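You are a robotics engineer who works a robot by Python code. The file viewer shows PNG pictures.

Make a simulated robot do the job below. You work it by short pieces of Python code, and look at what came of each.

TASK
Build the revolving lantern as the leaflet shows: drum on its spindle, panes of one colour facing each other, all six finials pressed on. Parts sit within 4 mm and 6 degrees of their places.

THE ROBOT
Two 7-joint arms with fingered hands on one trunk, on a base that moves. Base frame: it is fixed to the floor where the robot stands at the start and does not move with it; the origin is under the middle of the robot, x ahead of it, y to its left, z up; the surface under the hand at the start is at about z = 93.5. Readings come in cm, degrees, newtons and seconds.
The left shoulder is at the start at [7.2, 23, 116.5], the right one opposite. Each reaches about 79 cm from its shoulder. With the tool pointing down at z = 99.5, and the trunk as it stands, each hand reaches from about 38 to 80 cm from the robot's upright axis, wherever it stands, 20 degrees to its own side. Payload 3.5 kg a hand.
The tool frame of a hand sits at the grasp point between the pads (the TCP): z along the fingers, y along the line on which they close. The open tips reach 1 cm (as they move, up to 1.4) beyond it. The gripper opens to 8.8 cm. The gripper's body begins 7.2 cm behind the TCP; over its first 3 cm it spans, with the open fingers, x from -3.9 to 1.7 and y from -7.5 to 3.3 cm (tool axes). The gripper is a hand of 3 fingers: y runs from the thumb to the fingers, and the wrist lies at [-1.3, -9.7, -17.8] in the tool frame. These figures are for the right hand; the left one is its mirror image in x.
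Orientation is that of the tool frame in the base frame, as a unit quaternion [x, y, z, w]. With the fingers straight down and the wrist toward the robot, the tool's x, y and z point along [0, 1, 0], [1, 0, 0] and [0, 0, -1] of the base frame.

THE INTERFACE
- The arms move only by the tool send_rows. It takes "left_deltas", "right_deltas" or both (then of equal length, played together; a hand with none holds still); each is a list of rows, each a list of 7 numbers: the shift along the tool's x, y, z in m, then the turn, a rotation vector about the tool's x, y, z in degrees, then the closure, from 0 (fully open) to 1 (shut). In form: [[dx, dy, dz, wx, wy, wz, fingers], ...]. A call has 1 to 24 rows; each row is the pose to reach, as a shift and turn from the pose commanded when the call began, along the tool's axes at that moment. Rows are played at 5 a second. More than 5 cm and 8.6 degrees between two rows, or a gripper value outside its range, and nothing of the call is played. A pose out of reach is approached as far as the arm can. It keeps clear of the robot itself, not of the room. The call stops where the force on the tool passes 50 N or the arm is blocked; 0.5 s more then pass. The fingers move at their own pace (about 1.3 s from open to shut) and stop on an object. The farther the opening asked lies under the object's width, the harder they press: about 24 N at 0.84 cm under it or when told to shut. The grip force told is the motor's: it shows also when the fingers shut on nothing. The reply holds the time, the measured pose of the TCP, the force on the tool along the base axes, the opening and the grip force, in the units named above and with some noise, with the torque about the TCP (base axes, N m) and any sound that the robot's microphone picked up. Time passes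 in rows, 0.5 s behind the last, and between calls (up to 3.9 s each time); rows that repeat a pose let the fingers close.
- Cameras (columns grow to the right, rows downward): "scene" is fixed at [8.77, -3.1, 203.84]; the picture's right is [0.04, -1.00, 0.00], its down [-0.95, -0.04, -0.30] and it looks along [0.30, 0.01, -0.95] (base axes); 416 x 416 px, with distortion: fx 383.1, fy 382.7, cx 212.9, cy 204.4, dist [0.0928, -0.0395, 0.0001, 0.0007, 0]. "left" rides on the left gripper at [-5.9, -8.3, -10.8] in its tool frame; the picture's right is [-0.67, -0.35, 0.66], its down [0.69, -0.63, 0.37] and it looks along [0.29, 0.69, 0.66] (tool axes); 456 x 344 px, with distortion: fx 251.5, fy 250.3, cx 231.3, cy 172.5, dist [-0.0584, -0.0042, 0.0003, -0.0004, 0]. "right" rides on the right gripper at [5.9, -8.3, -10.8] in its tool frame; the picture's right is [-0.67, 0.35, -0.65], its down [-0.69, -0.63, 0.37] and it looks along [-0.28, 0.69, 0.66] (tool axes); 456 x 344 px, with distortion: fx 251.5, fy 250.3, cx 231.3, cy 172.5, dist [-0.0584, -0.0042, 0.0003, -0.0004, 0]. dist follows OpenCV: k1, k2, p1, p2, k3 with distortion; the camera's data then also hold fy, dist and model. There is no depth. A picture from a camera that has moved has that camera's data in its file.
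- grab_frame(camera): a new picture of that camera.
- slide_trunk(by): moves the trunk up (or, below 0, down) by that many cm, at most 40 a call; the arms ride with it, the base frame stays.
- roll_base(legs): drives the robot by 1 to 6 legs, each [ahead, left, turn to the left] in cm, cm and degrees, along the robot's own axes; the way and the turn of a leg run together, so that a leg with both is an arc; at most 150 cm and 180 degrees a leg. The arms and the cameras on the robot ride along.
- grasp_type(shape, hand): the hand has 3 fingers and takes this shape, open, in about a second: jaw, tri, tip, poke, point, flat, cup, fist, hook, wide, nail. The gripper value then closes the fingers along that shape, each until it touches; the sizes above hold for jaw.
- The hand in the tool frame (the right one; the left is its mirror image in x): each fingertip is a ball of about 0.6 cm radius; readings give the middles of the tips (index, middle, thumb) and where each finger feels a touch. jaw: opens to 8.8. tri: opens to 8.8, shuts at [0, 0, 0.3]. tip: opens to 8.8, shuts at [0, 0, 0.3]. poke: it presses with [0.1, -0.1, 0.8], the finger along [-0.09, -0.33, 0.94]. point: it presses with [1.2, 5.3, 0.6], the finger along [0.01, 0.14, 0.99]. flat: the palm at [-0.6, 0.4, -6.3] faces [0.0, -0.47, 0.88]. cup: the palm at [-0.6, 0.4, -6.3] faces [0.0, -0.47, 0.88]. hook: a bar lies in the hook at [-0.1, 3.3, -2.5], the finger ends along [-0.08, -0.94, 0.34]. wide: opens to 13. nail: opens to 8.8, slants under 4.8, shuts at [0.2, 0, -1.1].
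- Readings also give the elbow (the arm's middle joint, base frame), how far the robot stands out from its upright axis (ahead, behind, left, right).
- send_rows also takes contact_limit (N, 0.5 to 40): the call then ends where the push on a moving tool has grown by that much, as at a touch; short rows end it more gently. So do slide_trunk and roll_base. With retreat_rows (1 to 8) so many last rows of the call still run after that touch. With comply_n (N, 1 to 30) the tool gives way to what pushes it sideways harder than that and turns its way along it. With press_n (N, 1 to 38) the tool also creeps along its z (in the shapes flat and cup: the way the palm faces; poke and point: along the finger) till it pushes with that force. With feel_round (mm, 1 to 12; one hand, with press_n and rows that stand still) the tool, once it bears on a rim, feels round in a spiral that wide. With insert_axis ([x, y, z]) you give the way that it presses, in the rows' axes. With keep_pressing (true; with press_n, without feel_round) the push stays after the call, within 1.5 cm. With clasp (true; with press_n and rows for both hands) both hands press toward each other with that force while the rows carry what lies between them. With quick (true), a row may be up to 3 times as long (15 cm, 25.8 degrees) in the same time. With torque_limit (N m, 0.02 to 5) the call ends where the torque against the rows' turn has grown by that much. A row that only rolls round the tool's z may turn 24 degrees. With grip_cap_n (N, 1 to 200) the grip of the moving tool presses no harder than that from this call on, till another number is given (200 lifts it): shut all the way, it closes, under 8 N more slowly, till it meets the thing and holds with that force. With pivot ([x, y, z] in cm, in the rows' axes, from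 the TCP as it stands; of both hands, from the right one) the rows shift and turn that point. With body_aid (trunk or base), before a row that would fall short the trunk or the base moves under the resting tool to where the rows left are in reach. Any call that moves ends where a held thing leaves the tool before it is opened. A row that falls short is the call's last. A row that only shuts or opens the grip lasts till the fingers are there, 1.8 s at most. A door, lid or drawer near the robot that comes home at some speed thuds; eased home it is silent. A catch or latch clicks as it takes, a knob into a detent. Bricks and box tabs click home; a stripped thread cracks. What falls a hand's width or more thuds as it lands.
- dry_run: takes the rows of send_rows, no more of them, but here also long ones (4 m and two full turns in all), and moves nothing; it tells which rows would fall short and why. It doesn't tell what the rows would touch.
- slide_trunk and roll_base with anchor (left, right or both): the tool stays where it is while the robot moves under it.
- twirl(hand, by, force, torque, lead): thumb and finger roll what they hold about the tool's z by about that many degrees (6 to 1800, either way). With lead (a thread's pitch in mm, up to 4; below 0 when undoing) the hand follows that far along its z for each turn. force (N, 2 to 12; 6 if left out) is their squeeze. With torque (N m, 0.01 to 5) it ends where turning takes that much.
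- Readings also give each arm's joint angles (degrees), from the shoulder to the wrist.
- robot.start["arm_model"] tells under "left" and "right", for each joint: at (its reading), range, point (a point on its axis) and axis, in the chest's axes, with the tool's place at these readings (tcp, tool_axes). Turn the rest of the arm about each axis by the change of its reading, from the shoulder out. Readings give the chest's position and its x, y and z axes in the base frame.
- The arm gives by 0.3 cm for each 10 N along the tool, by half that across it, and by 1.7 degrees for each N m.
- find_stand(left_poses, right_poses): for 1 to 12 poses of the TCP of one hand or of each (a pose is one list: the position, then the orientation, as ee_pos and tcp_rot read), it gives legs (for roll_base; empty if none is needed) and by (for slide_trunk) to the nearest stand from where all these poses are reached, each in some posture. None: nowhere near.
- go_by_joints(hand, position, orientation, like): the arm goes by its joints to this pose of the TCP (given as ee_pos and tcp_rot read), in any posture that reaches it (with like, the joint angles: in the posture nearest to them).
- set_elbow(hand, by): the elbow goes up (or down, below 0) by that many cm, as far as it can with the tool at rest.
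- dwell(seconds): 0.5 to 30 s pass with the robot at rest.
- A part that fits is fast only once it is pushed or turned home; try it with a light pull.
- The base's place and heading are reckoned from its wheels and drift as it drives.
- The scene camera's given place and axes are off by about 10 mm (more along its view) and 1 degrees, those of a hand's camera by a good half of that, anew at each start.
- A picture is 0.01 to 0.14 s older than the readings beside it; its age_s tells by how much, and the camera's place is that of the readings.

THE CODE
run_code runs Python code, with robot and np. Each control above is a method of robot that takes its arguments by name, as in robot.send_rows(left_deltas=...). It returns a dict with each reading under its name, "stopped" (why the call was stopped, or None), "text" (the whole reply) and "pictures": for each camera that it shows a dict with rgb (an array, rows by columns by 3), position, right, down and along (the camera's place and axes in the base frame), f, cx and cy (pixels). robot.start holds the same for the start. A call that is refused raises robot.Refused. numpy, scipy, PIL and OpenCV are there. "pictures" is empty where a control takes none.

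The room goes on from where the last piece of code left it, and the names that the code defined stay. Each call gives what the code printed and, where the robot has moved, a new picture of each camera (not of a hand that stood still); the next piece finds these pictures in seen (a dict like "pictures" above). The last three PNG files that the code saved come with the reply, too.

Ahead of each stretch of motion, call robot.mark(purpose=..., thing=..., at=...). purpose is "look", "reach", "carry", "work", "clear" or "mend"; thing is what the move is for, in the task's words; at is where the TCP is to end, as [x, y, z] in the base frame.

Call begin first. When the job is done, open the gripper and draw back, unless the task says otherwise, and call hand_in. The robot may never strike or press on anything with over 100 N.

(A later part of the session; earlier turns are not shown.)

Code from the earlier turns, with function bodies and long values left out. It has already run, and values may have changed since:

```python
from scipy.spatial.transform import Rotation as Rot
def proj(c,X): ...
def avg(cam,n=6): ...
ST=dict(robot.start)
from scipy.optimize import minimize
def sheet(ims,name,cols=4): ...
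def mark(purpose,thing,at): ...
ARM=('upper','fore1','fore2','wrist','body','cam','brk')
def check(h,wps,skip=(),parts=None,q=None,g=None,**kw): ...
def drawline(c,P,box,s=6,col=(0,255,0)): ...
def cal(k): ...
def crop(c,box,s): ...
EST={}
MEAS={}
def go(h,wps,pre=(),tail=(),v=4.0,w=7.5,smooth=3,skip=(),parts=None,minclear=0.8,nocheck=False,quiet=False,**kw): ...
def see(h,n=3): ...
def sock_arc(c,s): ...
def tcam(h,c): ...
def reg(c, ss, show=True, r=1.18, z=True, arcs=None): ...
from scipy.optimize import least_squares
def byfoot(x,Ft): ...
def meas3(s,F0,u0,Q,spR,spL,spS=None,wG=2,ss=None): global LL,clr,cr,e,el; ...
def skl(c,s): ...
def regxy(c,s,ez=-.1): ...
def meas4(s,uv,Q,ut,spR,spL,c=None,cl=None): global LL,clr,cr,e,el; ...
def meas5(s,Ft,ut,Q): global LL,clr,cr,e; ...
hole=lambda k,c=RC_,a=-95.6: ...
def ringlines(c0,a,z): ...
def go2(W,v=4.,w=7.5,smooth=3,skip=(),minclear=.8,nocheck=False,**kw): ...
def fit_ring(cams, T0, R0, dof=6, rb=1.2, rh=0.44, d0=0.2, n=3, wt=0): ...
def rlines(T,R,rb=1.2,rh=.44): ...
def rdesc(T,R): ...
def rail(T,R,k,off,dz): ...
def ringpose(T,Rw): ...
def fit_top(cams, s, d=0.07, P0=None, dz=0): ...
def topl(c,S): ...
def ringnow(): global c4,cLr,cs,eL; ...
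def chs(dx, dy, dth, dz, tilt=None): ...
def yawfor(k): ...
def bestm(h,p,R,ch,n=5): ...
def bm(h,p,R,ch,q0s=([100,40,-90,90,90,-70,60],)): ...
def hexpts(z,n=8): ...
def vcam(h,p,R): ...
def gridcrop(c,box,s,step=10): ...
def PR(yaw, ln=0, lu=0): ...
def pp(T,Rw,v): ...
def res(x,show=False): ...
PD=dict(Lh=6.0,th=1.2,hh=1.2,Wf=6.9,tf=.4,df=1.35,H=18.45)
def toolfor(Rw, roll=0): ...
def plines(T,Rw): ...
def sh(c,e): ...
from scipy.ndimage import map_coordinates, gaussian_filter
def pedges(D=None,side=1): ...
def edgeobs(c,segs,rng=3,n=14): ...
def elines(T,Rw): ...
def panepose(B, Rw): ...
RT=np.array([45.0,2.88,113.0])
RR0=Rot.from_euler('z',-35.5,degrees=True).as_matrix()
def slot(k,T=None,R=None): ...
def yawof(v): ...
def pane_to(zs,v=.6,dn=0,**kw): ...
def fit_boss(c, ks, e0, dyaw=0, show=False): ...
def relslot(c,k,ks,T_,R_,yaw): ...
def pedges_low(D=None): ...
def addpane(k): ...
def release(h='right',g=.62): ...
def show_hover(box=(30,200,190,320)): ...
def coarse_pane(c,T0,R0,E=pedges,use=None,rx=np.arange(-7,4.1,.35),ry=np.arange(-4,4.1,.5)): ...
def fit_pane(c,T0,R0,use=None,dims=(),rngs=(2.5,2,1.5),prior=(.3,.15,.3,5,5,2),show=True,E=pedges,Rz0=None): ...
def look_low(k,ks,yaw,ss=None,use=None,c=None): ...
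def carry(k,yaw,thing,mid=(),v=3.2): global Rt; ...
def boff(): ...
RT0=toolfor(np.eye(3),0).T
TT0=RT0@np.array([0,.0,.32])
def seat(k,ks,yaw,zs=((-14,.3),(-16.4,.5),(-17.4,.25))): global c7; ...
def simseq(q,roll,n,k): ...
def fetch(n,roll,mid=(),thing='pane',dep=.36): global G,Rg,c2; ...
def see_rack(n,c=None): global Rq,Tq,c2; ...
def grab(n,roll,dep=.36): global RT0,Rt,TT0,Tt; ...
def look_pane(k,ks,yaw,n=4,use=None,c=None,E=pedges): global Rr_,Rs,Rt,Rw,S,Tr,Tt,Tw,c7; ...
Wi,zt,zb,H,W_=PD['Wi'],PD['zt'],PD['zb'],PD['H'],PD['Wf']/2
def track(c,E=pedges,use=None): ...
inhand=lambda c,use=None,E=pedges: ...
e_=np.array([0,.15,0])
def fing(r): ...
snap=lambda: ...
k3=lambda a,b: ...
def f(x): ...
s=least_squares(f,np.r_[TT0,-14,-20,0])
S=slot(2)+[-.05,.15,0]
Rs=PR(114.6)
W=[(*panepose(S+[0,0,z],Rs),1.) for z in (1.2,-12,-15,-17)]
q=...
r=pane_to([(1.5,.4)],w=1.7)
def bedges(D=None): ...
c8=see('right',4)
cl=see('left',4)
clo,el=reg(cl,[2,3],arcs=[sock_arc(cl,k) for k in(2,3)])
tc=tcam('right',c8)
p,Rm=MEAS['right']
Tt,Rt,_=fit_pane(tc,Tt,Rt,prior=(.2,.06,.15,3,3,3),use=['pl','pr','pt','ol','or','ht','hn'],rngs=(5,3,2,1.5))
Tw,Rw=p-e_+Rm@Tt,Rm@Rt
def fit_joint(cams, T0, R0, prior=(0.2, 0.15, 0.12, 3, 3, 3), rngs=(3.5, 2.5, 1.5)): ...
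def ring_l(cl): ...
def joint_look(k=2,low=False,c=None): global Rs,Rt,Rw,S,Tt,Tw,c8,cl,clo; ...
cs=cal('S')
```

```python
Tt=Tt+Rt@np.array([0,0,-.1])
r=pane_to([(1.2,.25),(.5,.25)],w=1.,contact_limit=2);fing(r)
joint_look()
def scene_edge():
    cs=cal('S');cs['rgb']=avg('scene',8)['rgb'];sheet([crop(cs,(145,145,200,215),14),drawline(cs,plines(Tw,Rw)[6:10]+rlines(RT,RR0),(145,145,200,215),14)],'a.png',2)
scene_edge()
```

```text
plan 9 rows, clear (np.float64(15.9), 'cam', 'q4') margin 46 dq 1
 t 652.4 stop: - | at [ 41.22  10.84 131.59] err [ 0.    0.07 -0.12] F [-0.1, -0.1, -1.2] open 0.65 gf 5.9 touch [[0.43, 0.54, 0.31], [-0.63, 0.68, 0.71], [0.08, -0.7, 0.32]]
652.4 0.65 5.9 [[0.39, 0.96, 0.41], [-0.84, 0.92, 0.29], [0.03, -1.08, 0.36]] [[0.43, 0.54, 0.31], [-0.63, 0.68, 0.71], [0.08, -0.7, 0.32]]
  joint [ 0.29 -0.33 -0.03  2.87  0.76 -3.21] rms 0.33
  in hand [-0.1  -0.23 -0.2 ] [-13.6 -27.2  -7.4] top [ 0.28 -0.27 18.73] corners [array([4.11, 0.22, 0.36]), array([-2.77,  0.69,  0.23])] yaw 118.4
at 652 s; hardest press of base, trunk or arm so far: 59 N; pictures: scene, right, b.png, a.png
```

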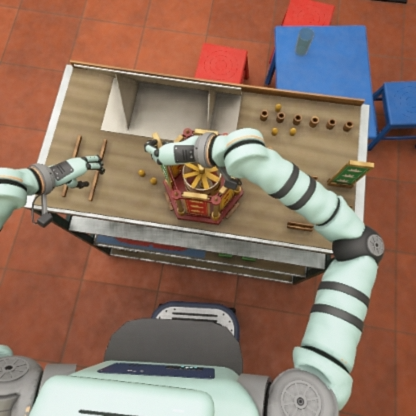

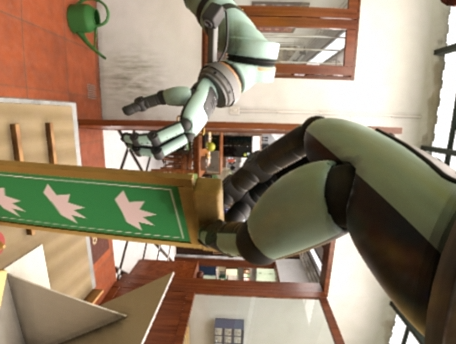

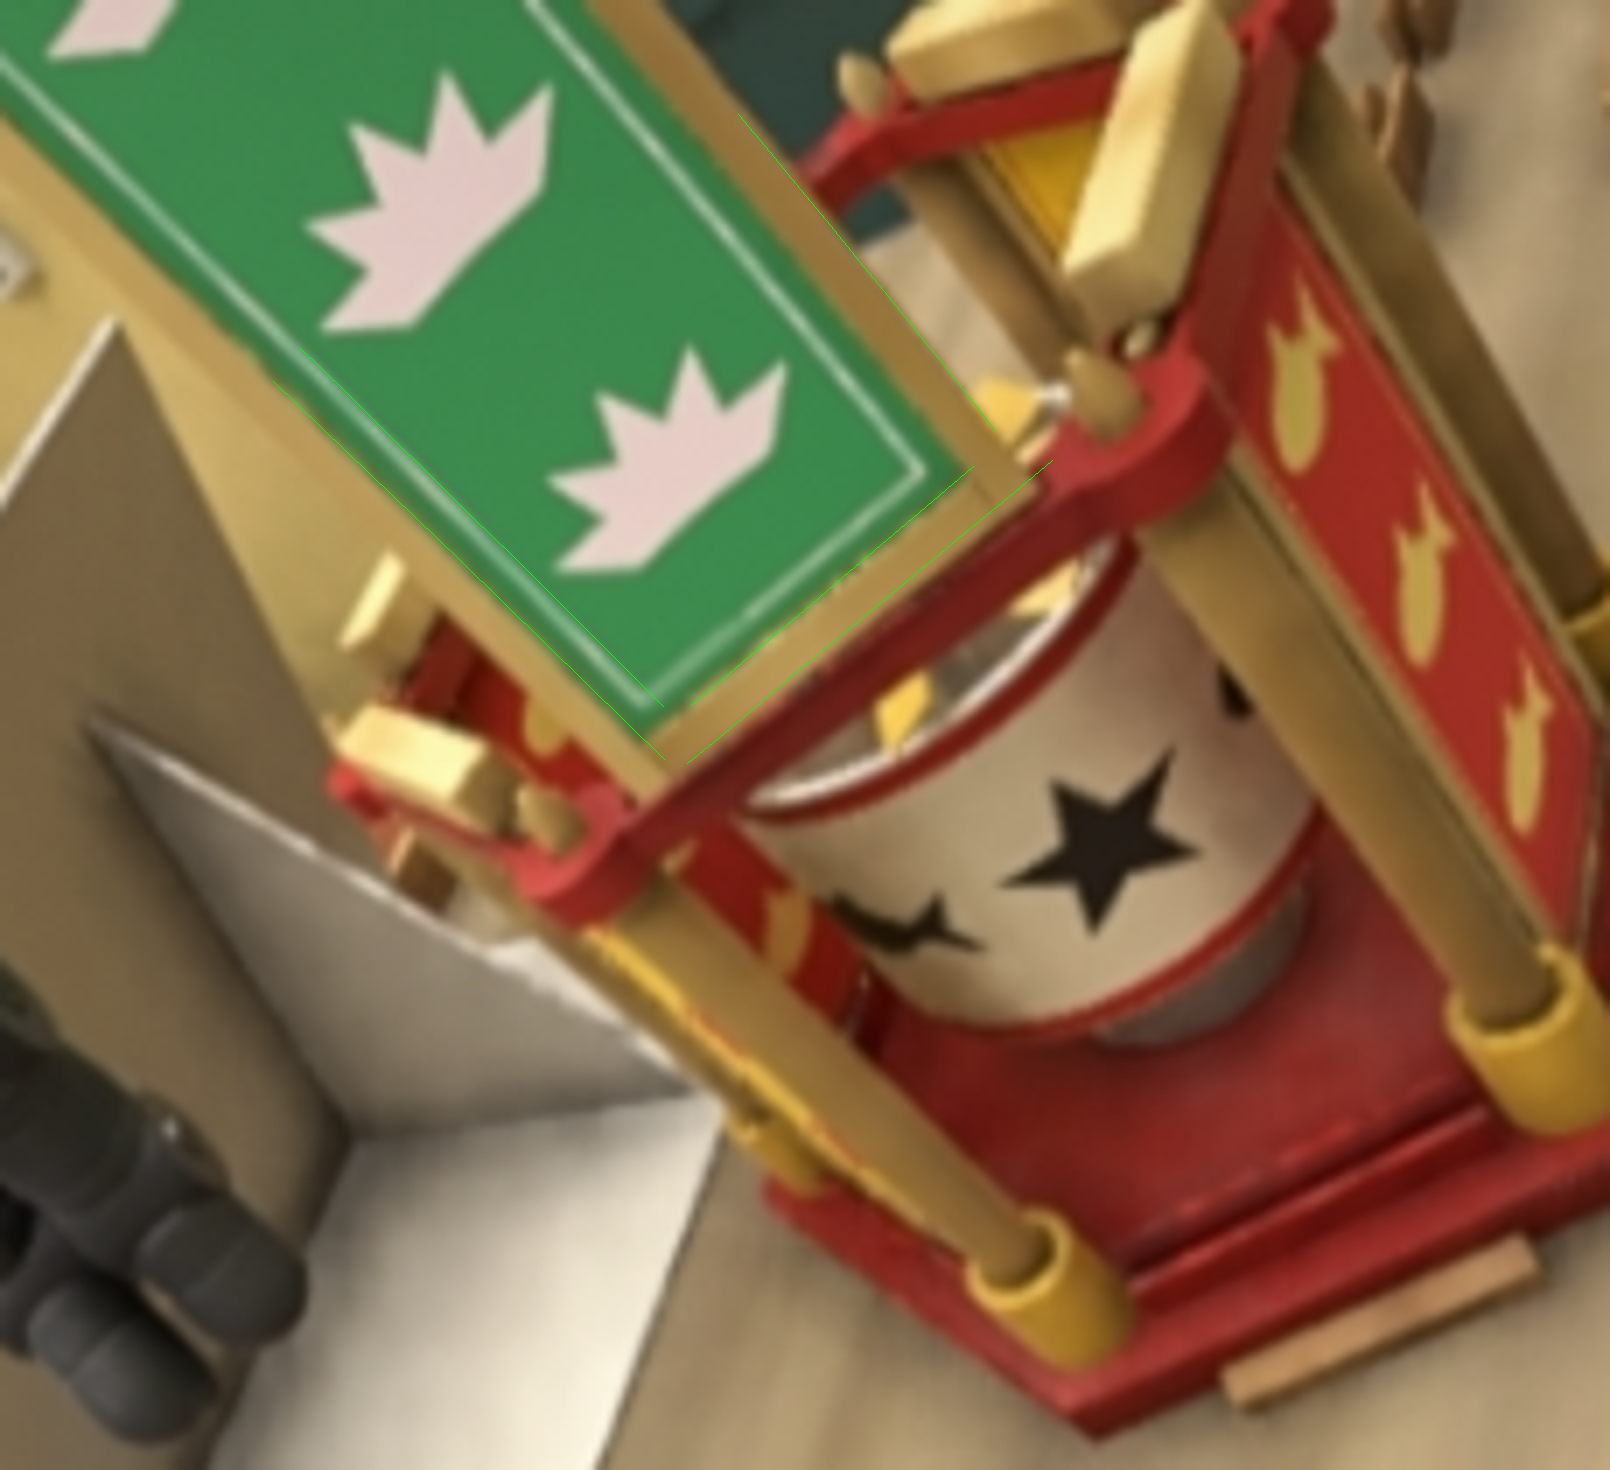

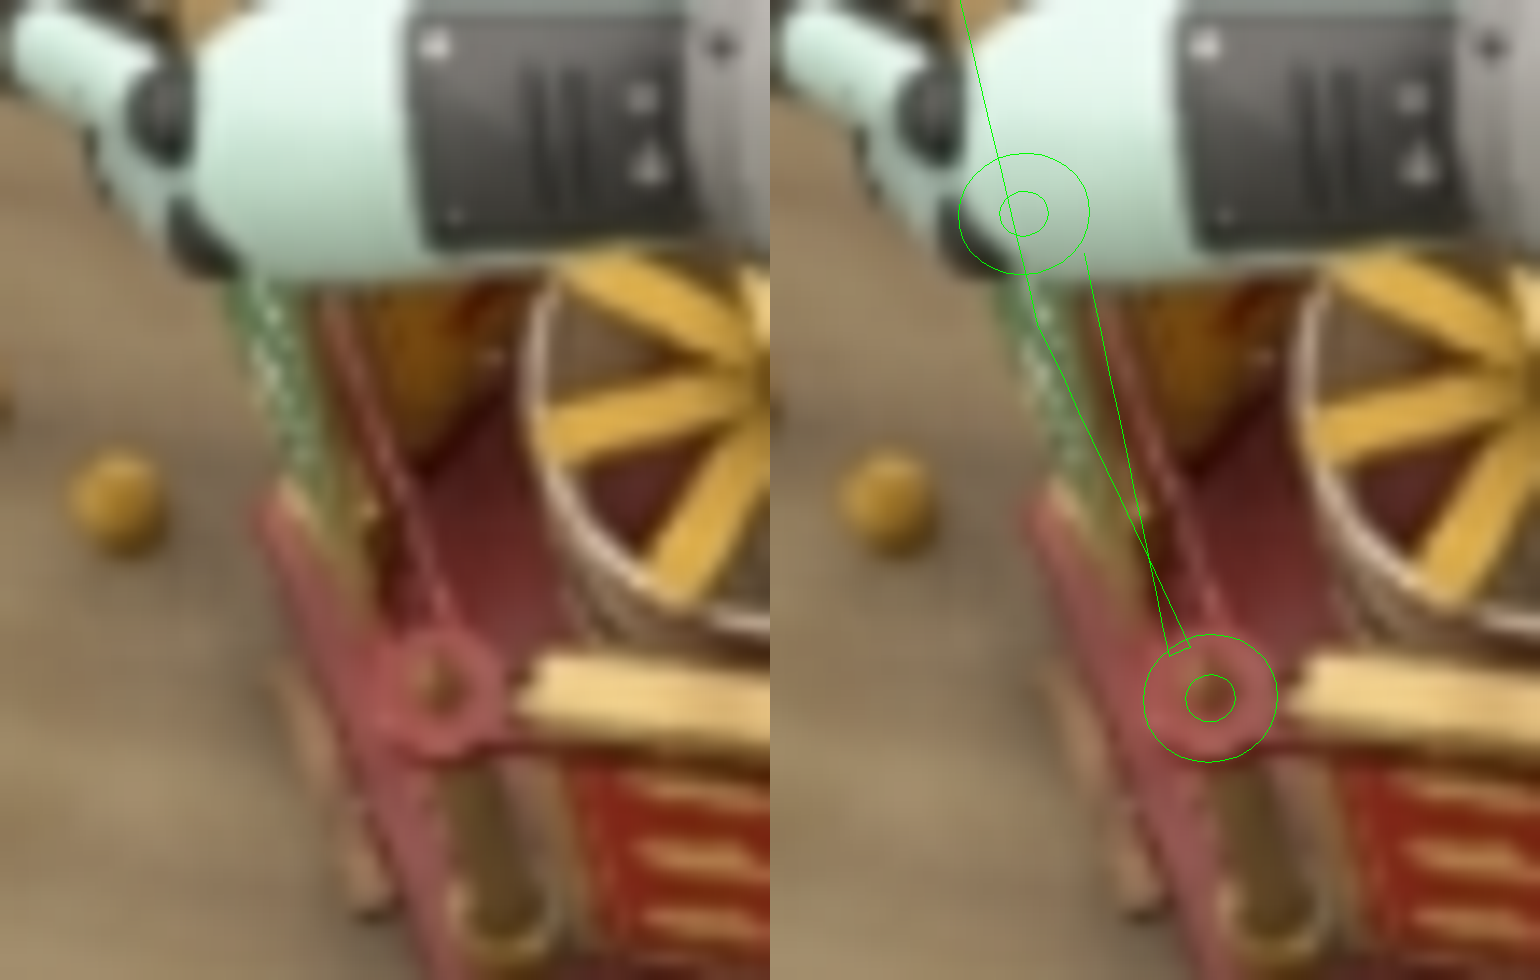

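```python
def greenmap(c):
    im=gaussian_filter(c['rgb'].astype(float),(.4,.4,0));return np.clip((im[...,1]-im[...,0])/(im.sum(2)+20)*8+.5,0,1)
def fit_green(cams,T0,R0,prior=(.12,.12,.12,8,8,8),starts=6):
    # cams: (camera, edge fn, keys, weight); signed green-inside/wood-outside contrast
    G_=[greenmap(c[0]) for c in cams];items=[]
    for c,E,ks,w in cams:
        A=[];N=[]
        for k in ks:
            a,b,_=E()[k];A.append(np.linspace(a,b,16));N.append(np.tile({'pl':[-1,0,0],'pr':[1,0,0],'pb':[0,0,1],'pt':[0,0,-1]}[k],(16,1)))
        items.append((np.concatenate(A),np.concatenate(N)))
    def st(x): return T0+R0@x[:3],R0@Rot.from_rotvec(np.radians(x[3:]*10)).as_matrix()
    def f(x,d):
        T,R=st(x);s=0
        for (c,E,ks,w),g,(A,N) in zip(cams,G_,items):
            I=lambda X:map_coordinates(g,proj(c,T+X@R.T).T[::-1],order=1,mode='nearest')
            s+=w*np.sum(I(A+d*N)-I(A-d*N))/16
        return -s+.05*np.sum((x*[1,1,1,10,10,10]/prior)**2)
    rng=np.random.default_rng(0);best=None
    for i in range(starts):
        x=rng.normal(0,1,6)*[0,0,0,.2,.2,.3]*(i>0)
        for d in(.3,.12): s=minimize(f,x,args=(d,),method='Nelder-Mead',options=dict(initial_simplex=np.r_[[x],x+np.eye(6)*d*.5],xatol=3e-3,fatol=1e-3,maxfev=500));x=s.x
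        if best is None or s.fun<best.fun:best=s
    print('  green',(best.x*[1,1,1,10,10,10]).round(2),round(-best.fun,2));return st(best.x)
TTg=np.array([-.2,0,-.1])
def joint_look(k=2,c=None,rk=('pl','pr','pt'),lk=('pl','pr','pb'),E=bedges):
    global c8,cl,clo,Tt,Rt,Tw,Rw,S,Rs
    if c is None: c8=see('right',4);cl=see('left',4)
    clo,el=reg(cl,[2,3],arcs=[sock_arc(cl,j) for j in(2,3)],show=False);p,Rm=MEAS['right'];Rs=PR(114.5)
    Tw,Rw=fit_green([(sh(c8,e_),pedges,rk,.6),(clo,E,lk,1)],p-e_+Rm@TTg,Rm@Rt)
    Tt,Rt=Rm.T@(Tw+e_-p),Rm.T@Rw;S=slot(k)+e_
    print('  in hand',Tt.round(2),Rot.from_matrix(RT0.T@Rt).as_rotvec(degrees=True).round(1),'top',(Rs.T@(Tw-slot(k))).round(2),'corners',[(Rs.T@(pp(Tw,Rw,(u,0,-H))-slot(k))).round(2) for u in(3.45,-3.45)],'yaw %.1f'%yawof(Rw[:,1]))
    drawline(clo,[np.linspace(pp(Tw,Rw,a),pp(Tw,Rw,b),10) for a,b,w in E().values()],(190,0,420,210),7).save('b.png')
joint_look(c=1);scene_edge()
```

```text
green [-0.06  0.03  0.14  0.85  1.29  2.2 ] 3.58
  in hand [-0.33  0.06 -0.14] [-13.2 -25.7  -5.2] top [ 0.07 -0.02 18.93] corners [array([3.51, 0.89, 0.5 ]), array([-3.38,  1.09,  0.52])] yaw 116.2
at 652 s; hardest press of base, trunk or arm so far: 59 N; pictures: b.png, a.png
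```

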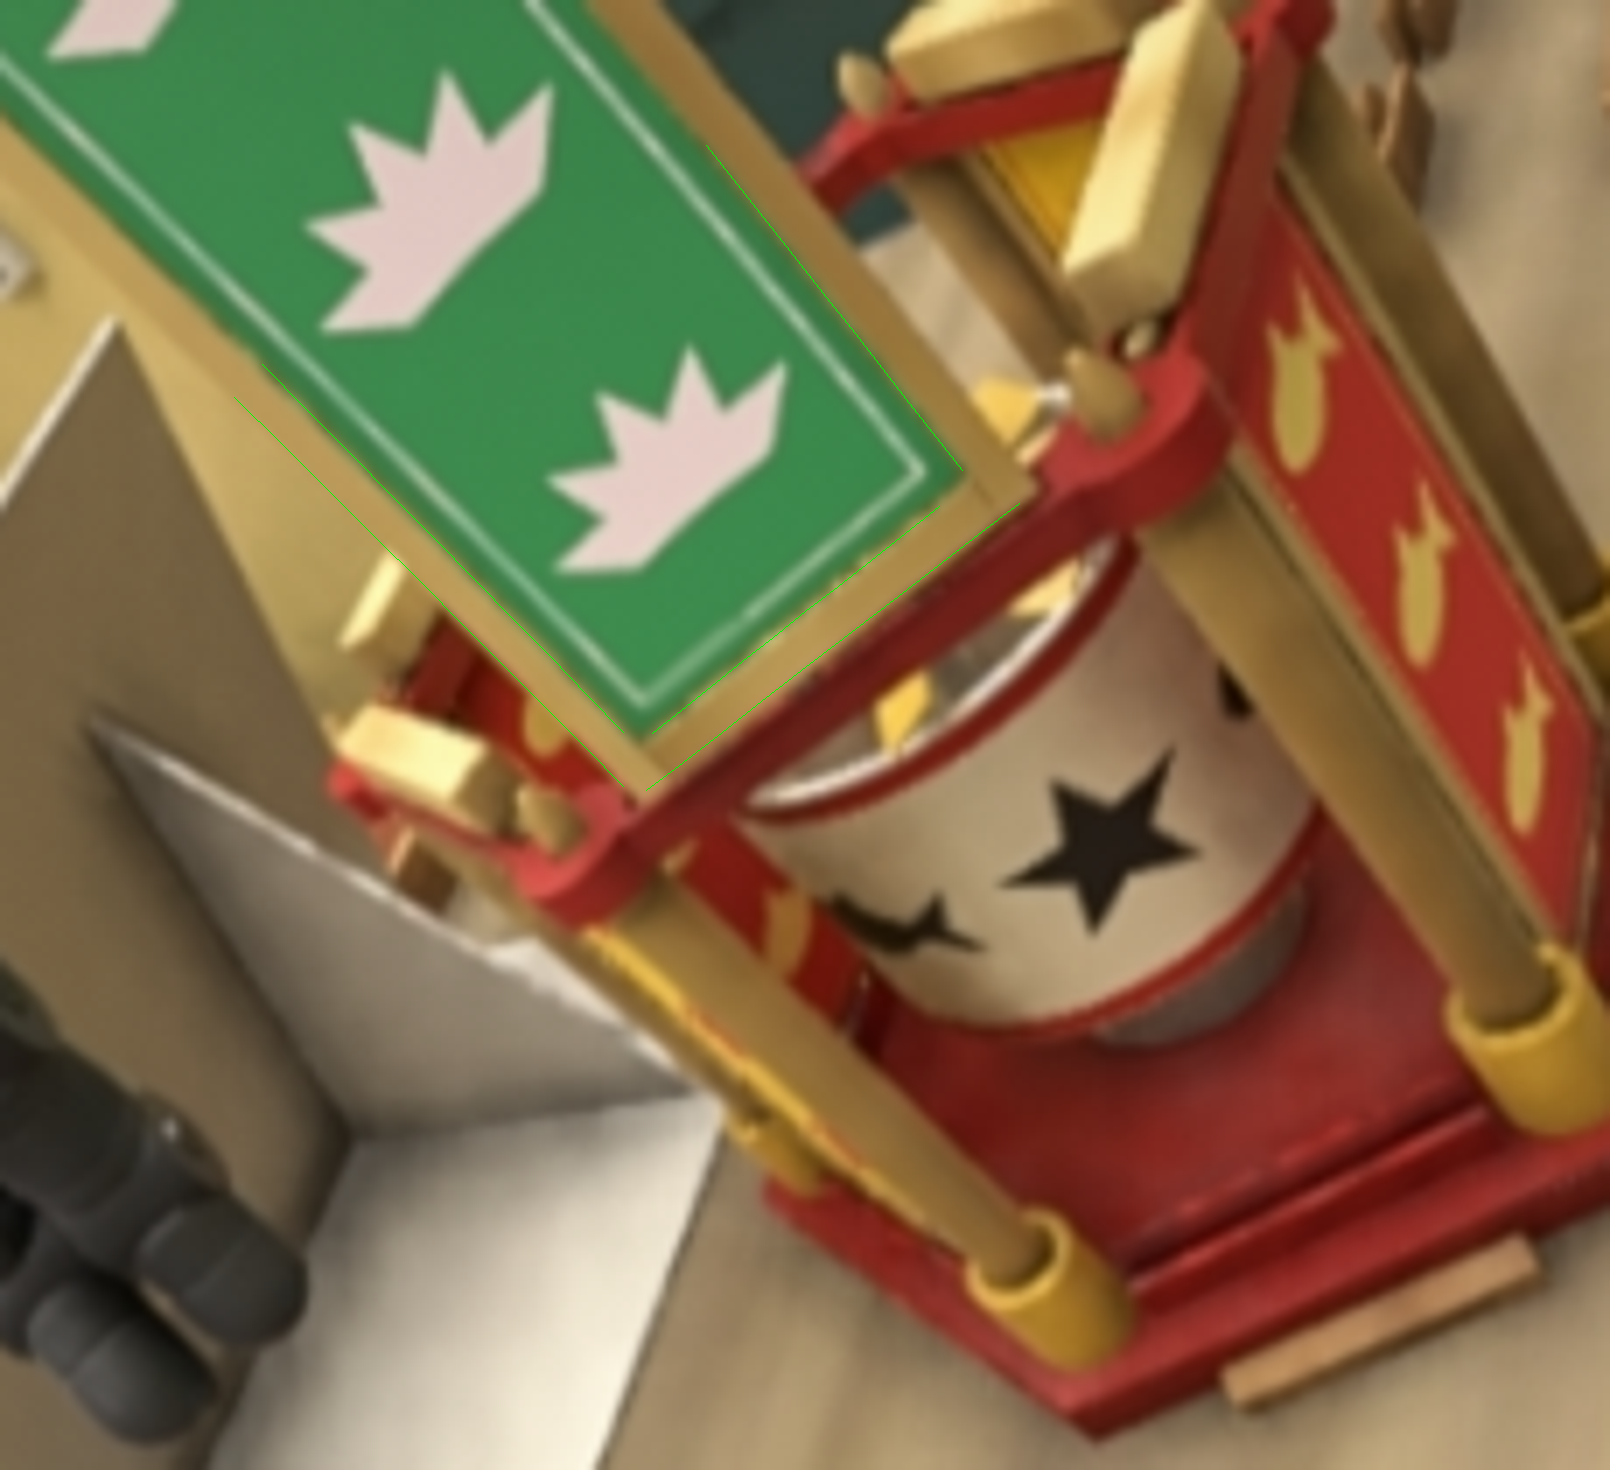

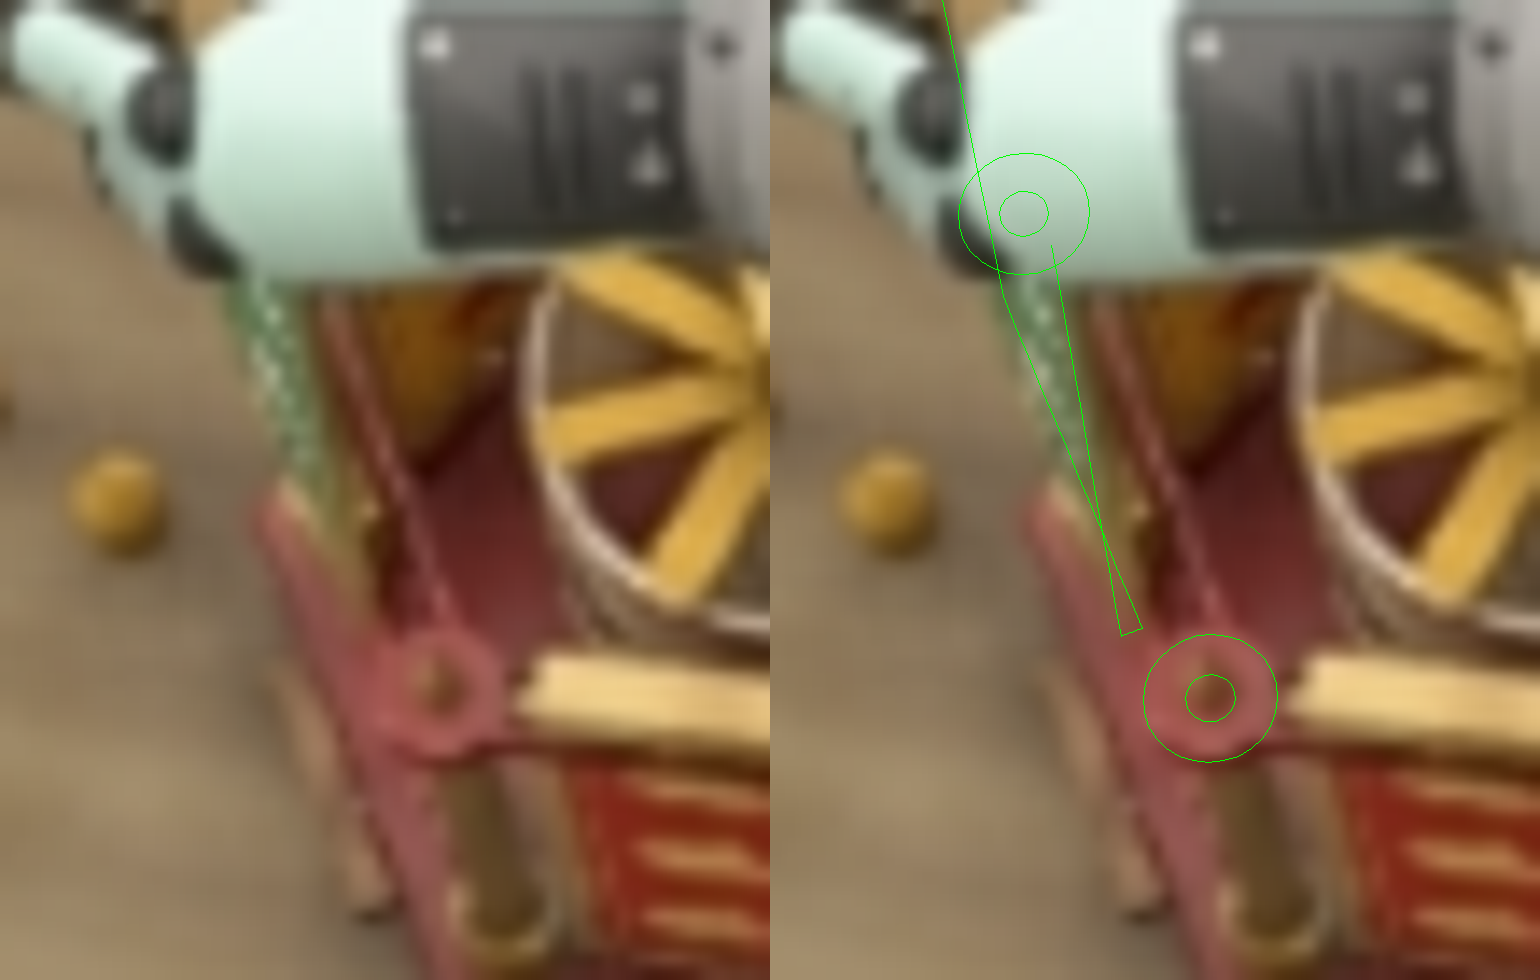

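```python
r=pane_to([(.4,.25)],w=1.1);fing(r)
joint_look();scene_edge()
```

```text
plan 6 rows, clear (np.float64(15.8), 'cam', 'q4') margin 45 dq 1
 t 653.9 stop: - | at [ 41.28  10.81 131.62] err [ 0.   -0.07  0.11] F [-0.3, -0.3, -0.6] open 0.84 gf 7.1 touch [[0.53, 0.51, 0.28], [-0.67, 0.72, 0.9], [0.05, -0.66, 0.28]]
653.9 0.84 7.1 [[0.55, 0.83, 0.32], [-0.84, 0.92, 0.29], [0.03, -1.11, 0.21]] [[0.53, 0.51, 0.28], [-0.67, 0.72, 0.9], [0.05, -0.66, 0.28]]
  green [ 0.09 -0.01 -0.03 -1.9  -0.6  -1.8 ] 3.7
  in hand [-0.12 -0.02 -0.15] [-14.7 -26.5  -7.3] top [ 0.18 -0.1  18.8 ] corners [array([ 3.89, -0.9 ,  0.42]), array([-3.01, -0.71,  0.31])] yaw 116.1
at 654 s; hardest press of base, trunk or arm so far: 59 N; pictures: scene, right, b.png, a.png
```

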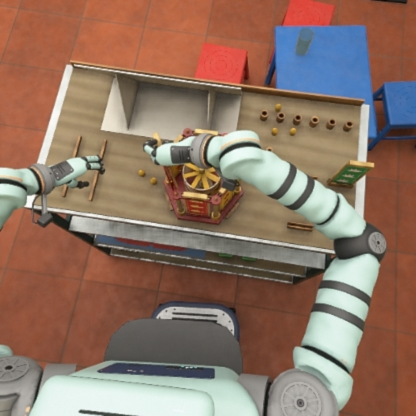

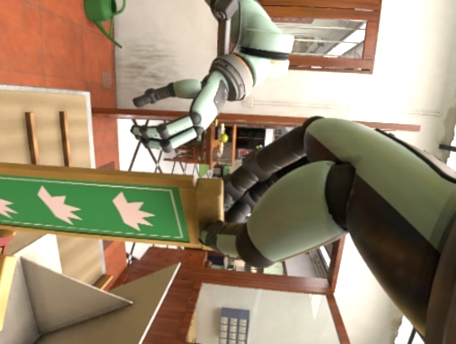

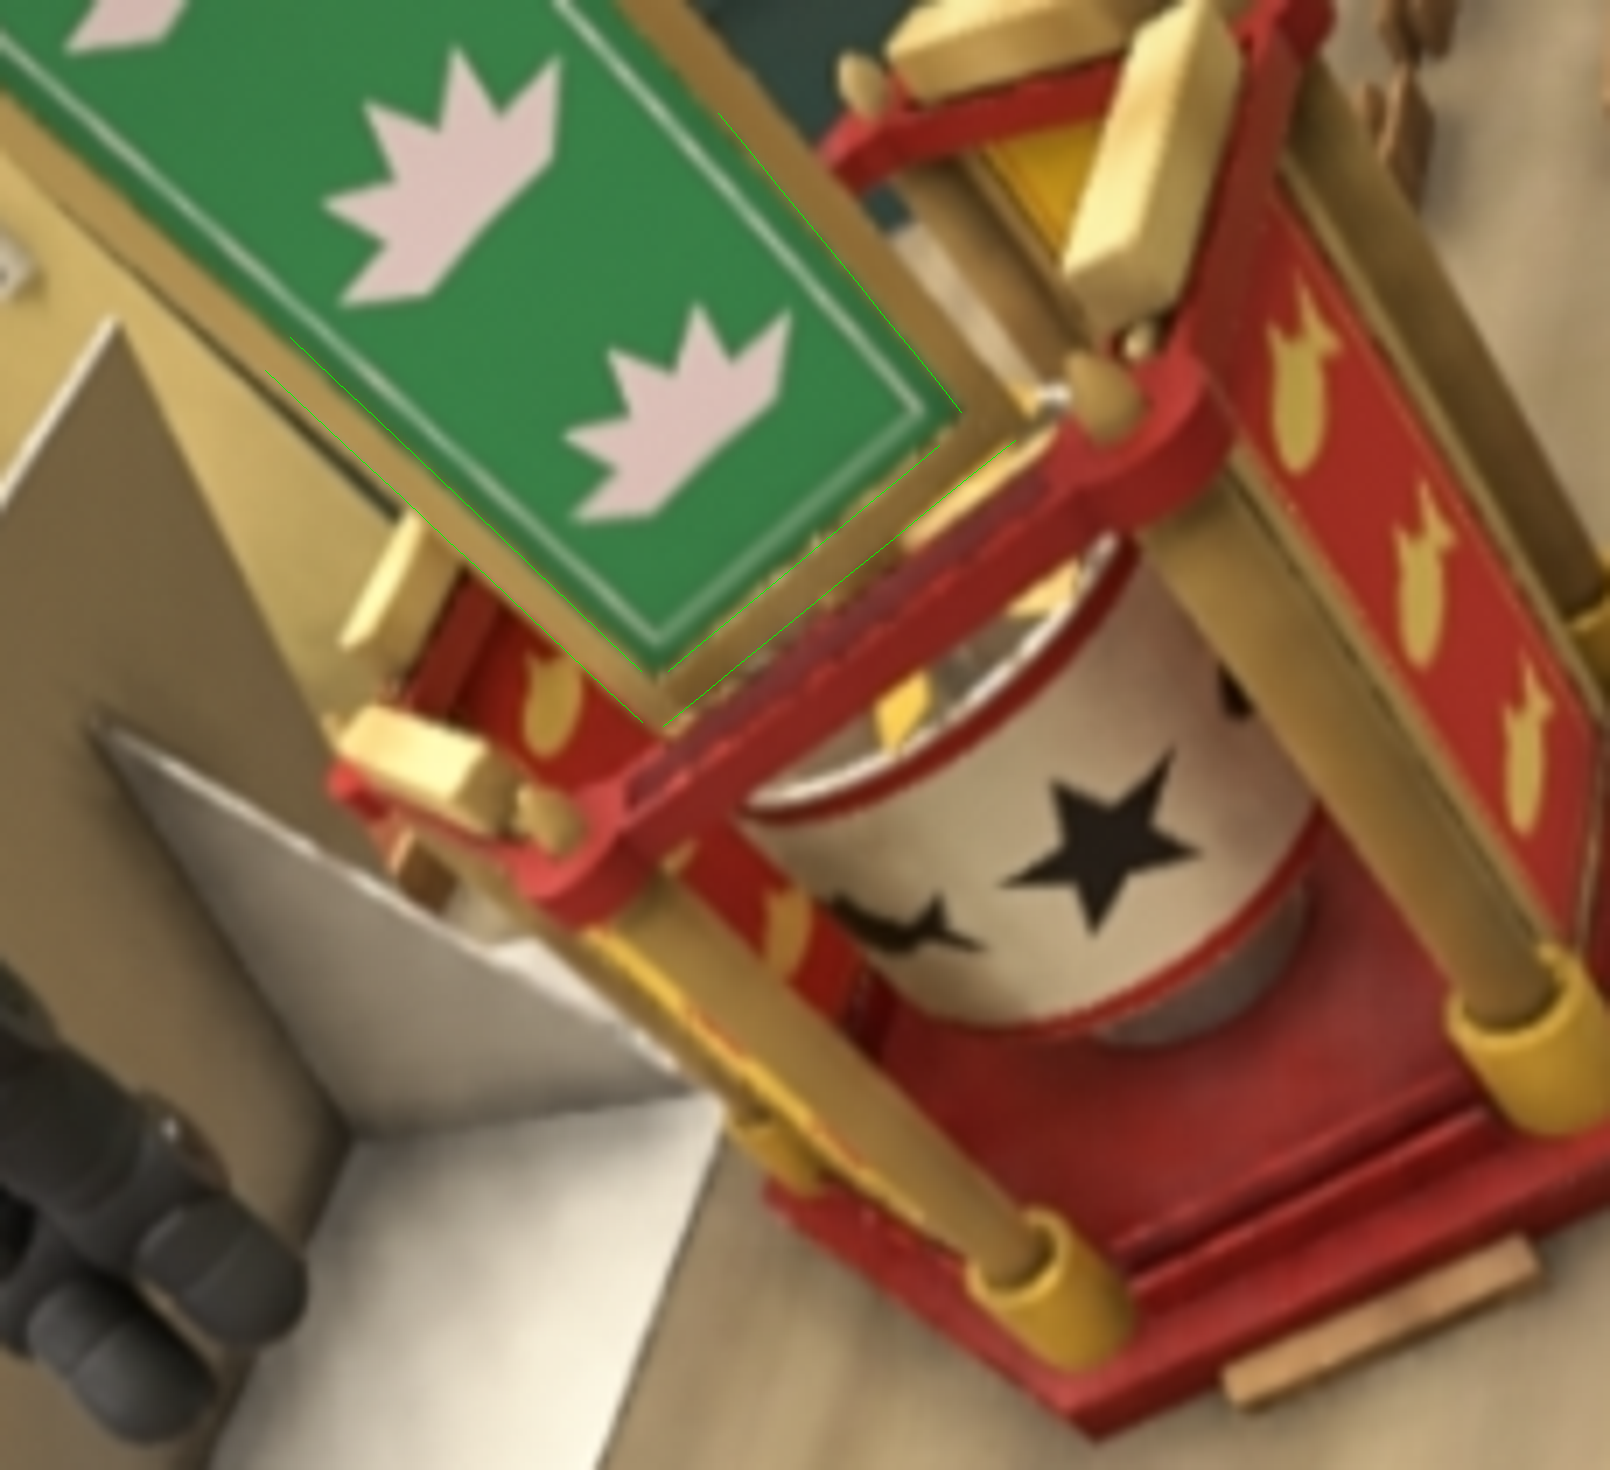

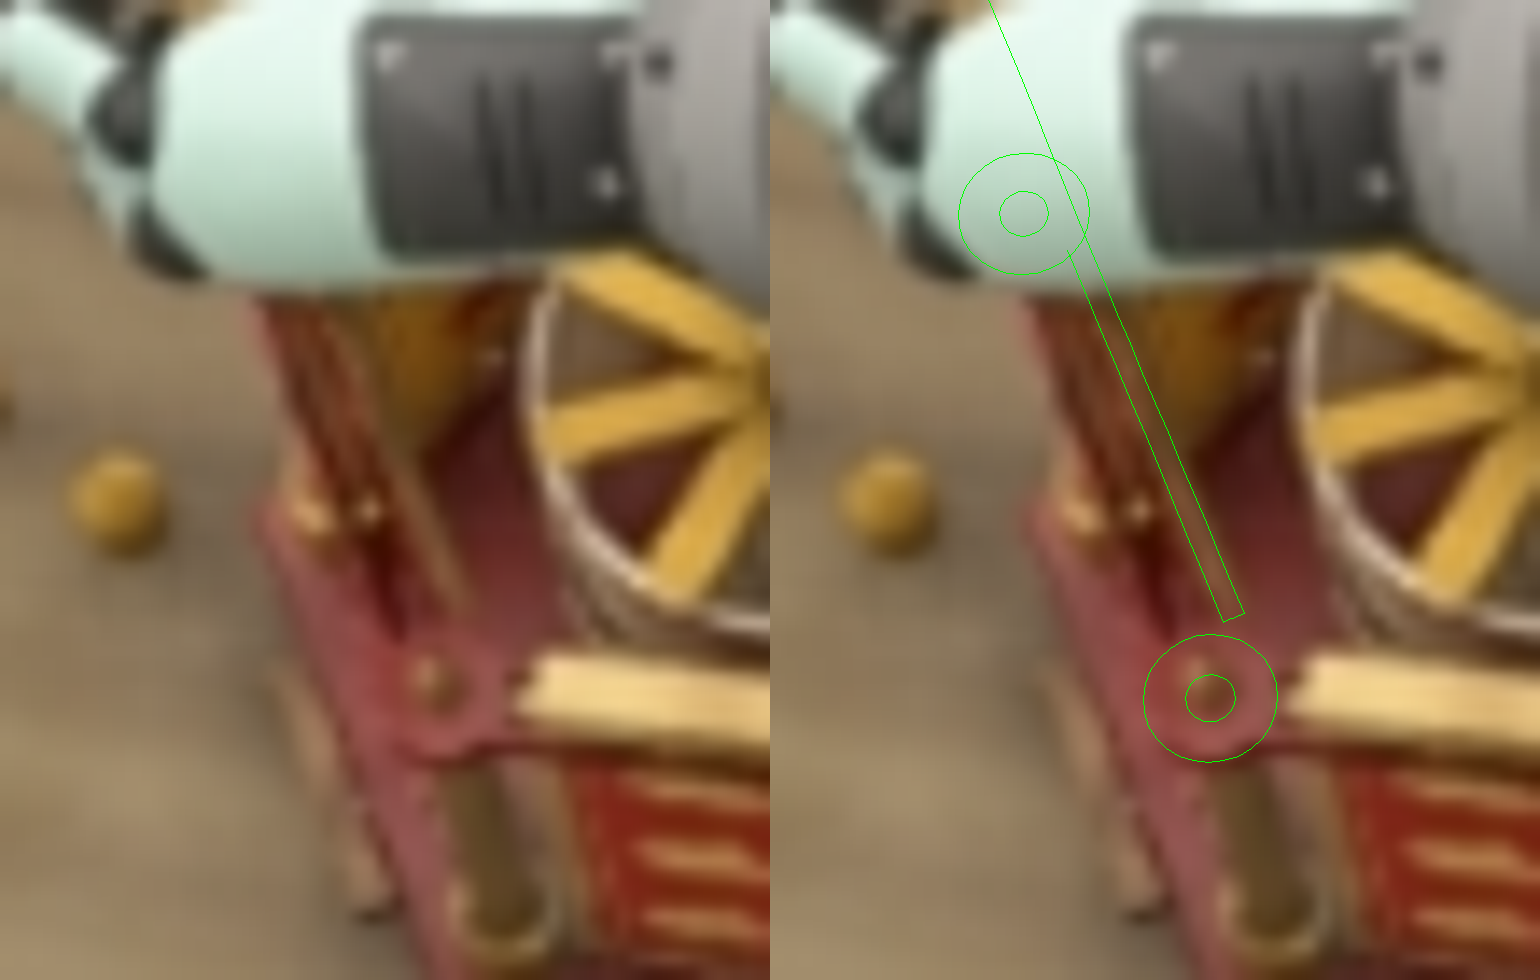

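```python
def foot(k=2): return Rs.T@(pp(Tw,Rw,(0,0,-H))-slot(k))
def nudge(z,dyaw=0,k=2,v=.3,**kw):
    p,R=MEAS['right'];EST['right']=(p,R);b=foot(k);Q=Rot.from_rotvec(np.radians(dyaw)*Rw[:,2]).as_matrix()
    return go('right',[(p+Rs@([0,0,z]-b),Q@R,1.,v)],w=1.,**kw)
r=nudge(.35,-1.5);fing(r)
joint_look();scene_edge()
```

```text
plan 6 rows, clear (np.float64(16.4), 'cam', 'q4') margin 45 dq 1
 t 655.6 stop: - | at [ 41.36  11.68 131.72] err [ 0.   -0.04  0.11] F [-0.7, 0.0, 0.3] open 0.84 gf 6.9 touch [[0.46, 0.49, 0.29], [-0.68, 0.66, 0.9], [0.11, -0.63, 0.34]]
655.6 0.84 6.9 [[0.55, 0.83, 0.32], [-0.84, 0.92, 0.29], [0.03, -1.11, 0.21]] [[0.46, 0.49, 0.29], [-0.68, 0.66, 0.9], [0.11, -0.63, 0.34]]
  green [ 0.05  0.01 -0.05 -0.12 -0.5   0.1 ] 3.99
  in hand [-0.13 -0.01 -0.1 ] [-14.8 -27.   -7.2] top [-0.29  0.68 18.87] corners [array([3.47, 0.  , 0.5 ]), array([-3.43,  0.02,  0.38])] yaw 114.6
at 656 s; hardest press of base, trunk or arm so far: 59 N; pictures: scene, right, b.png, a.png
```

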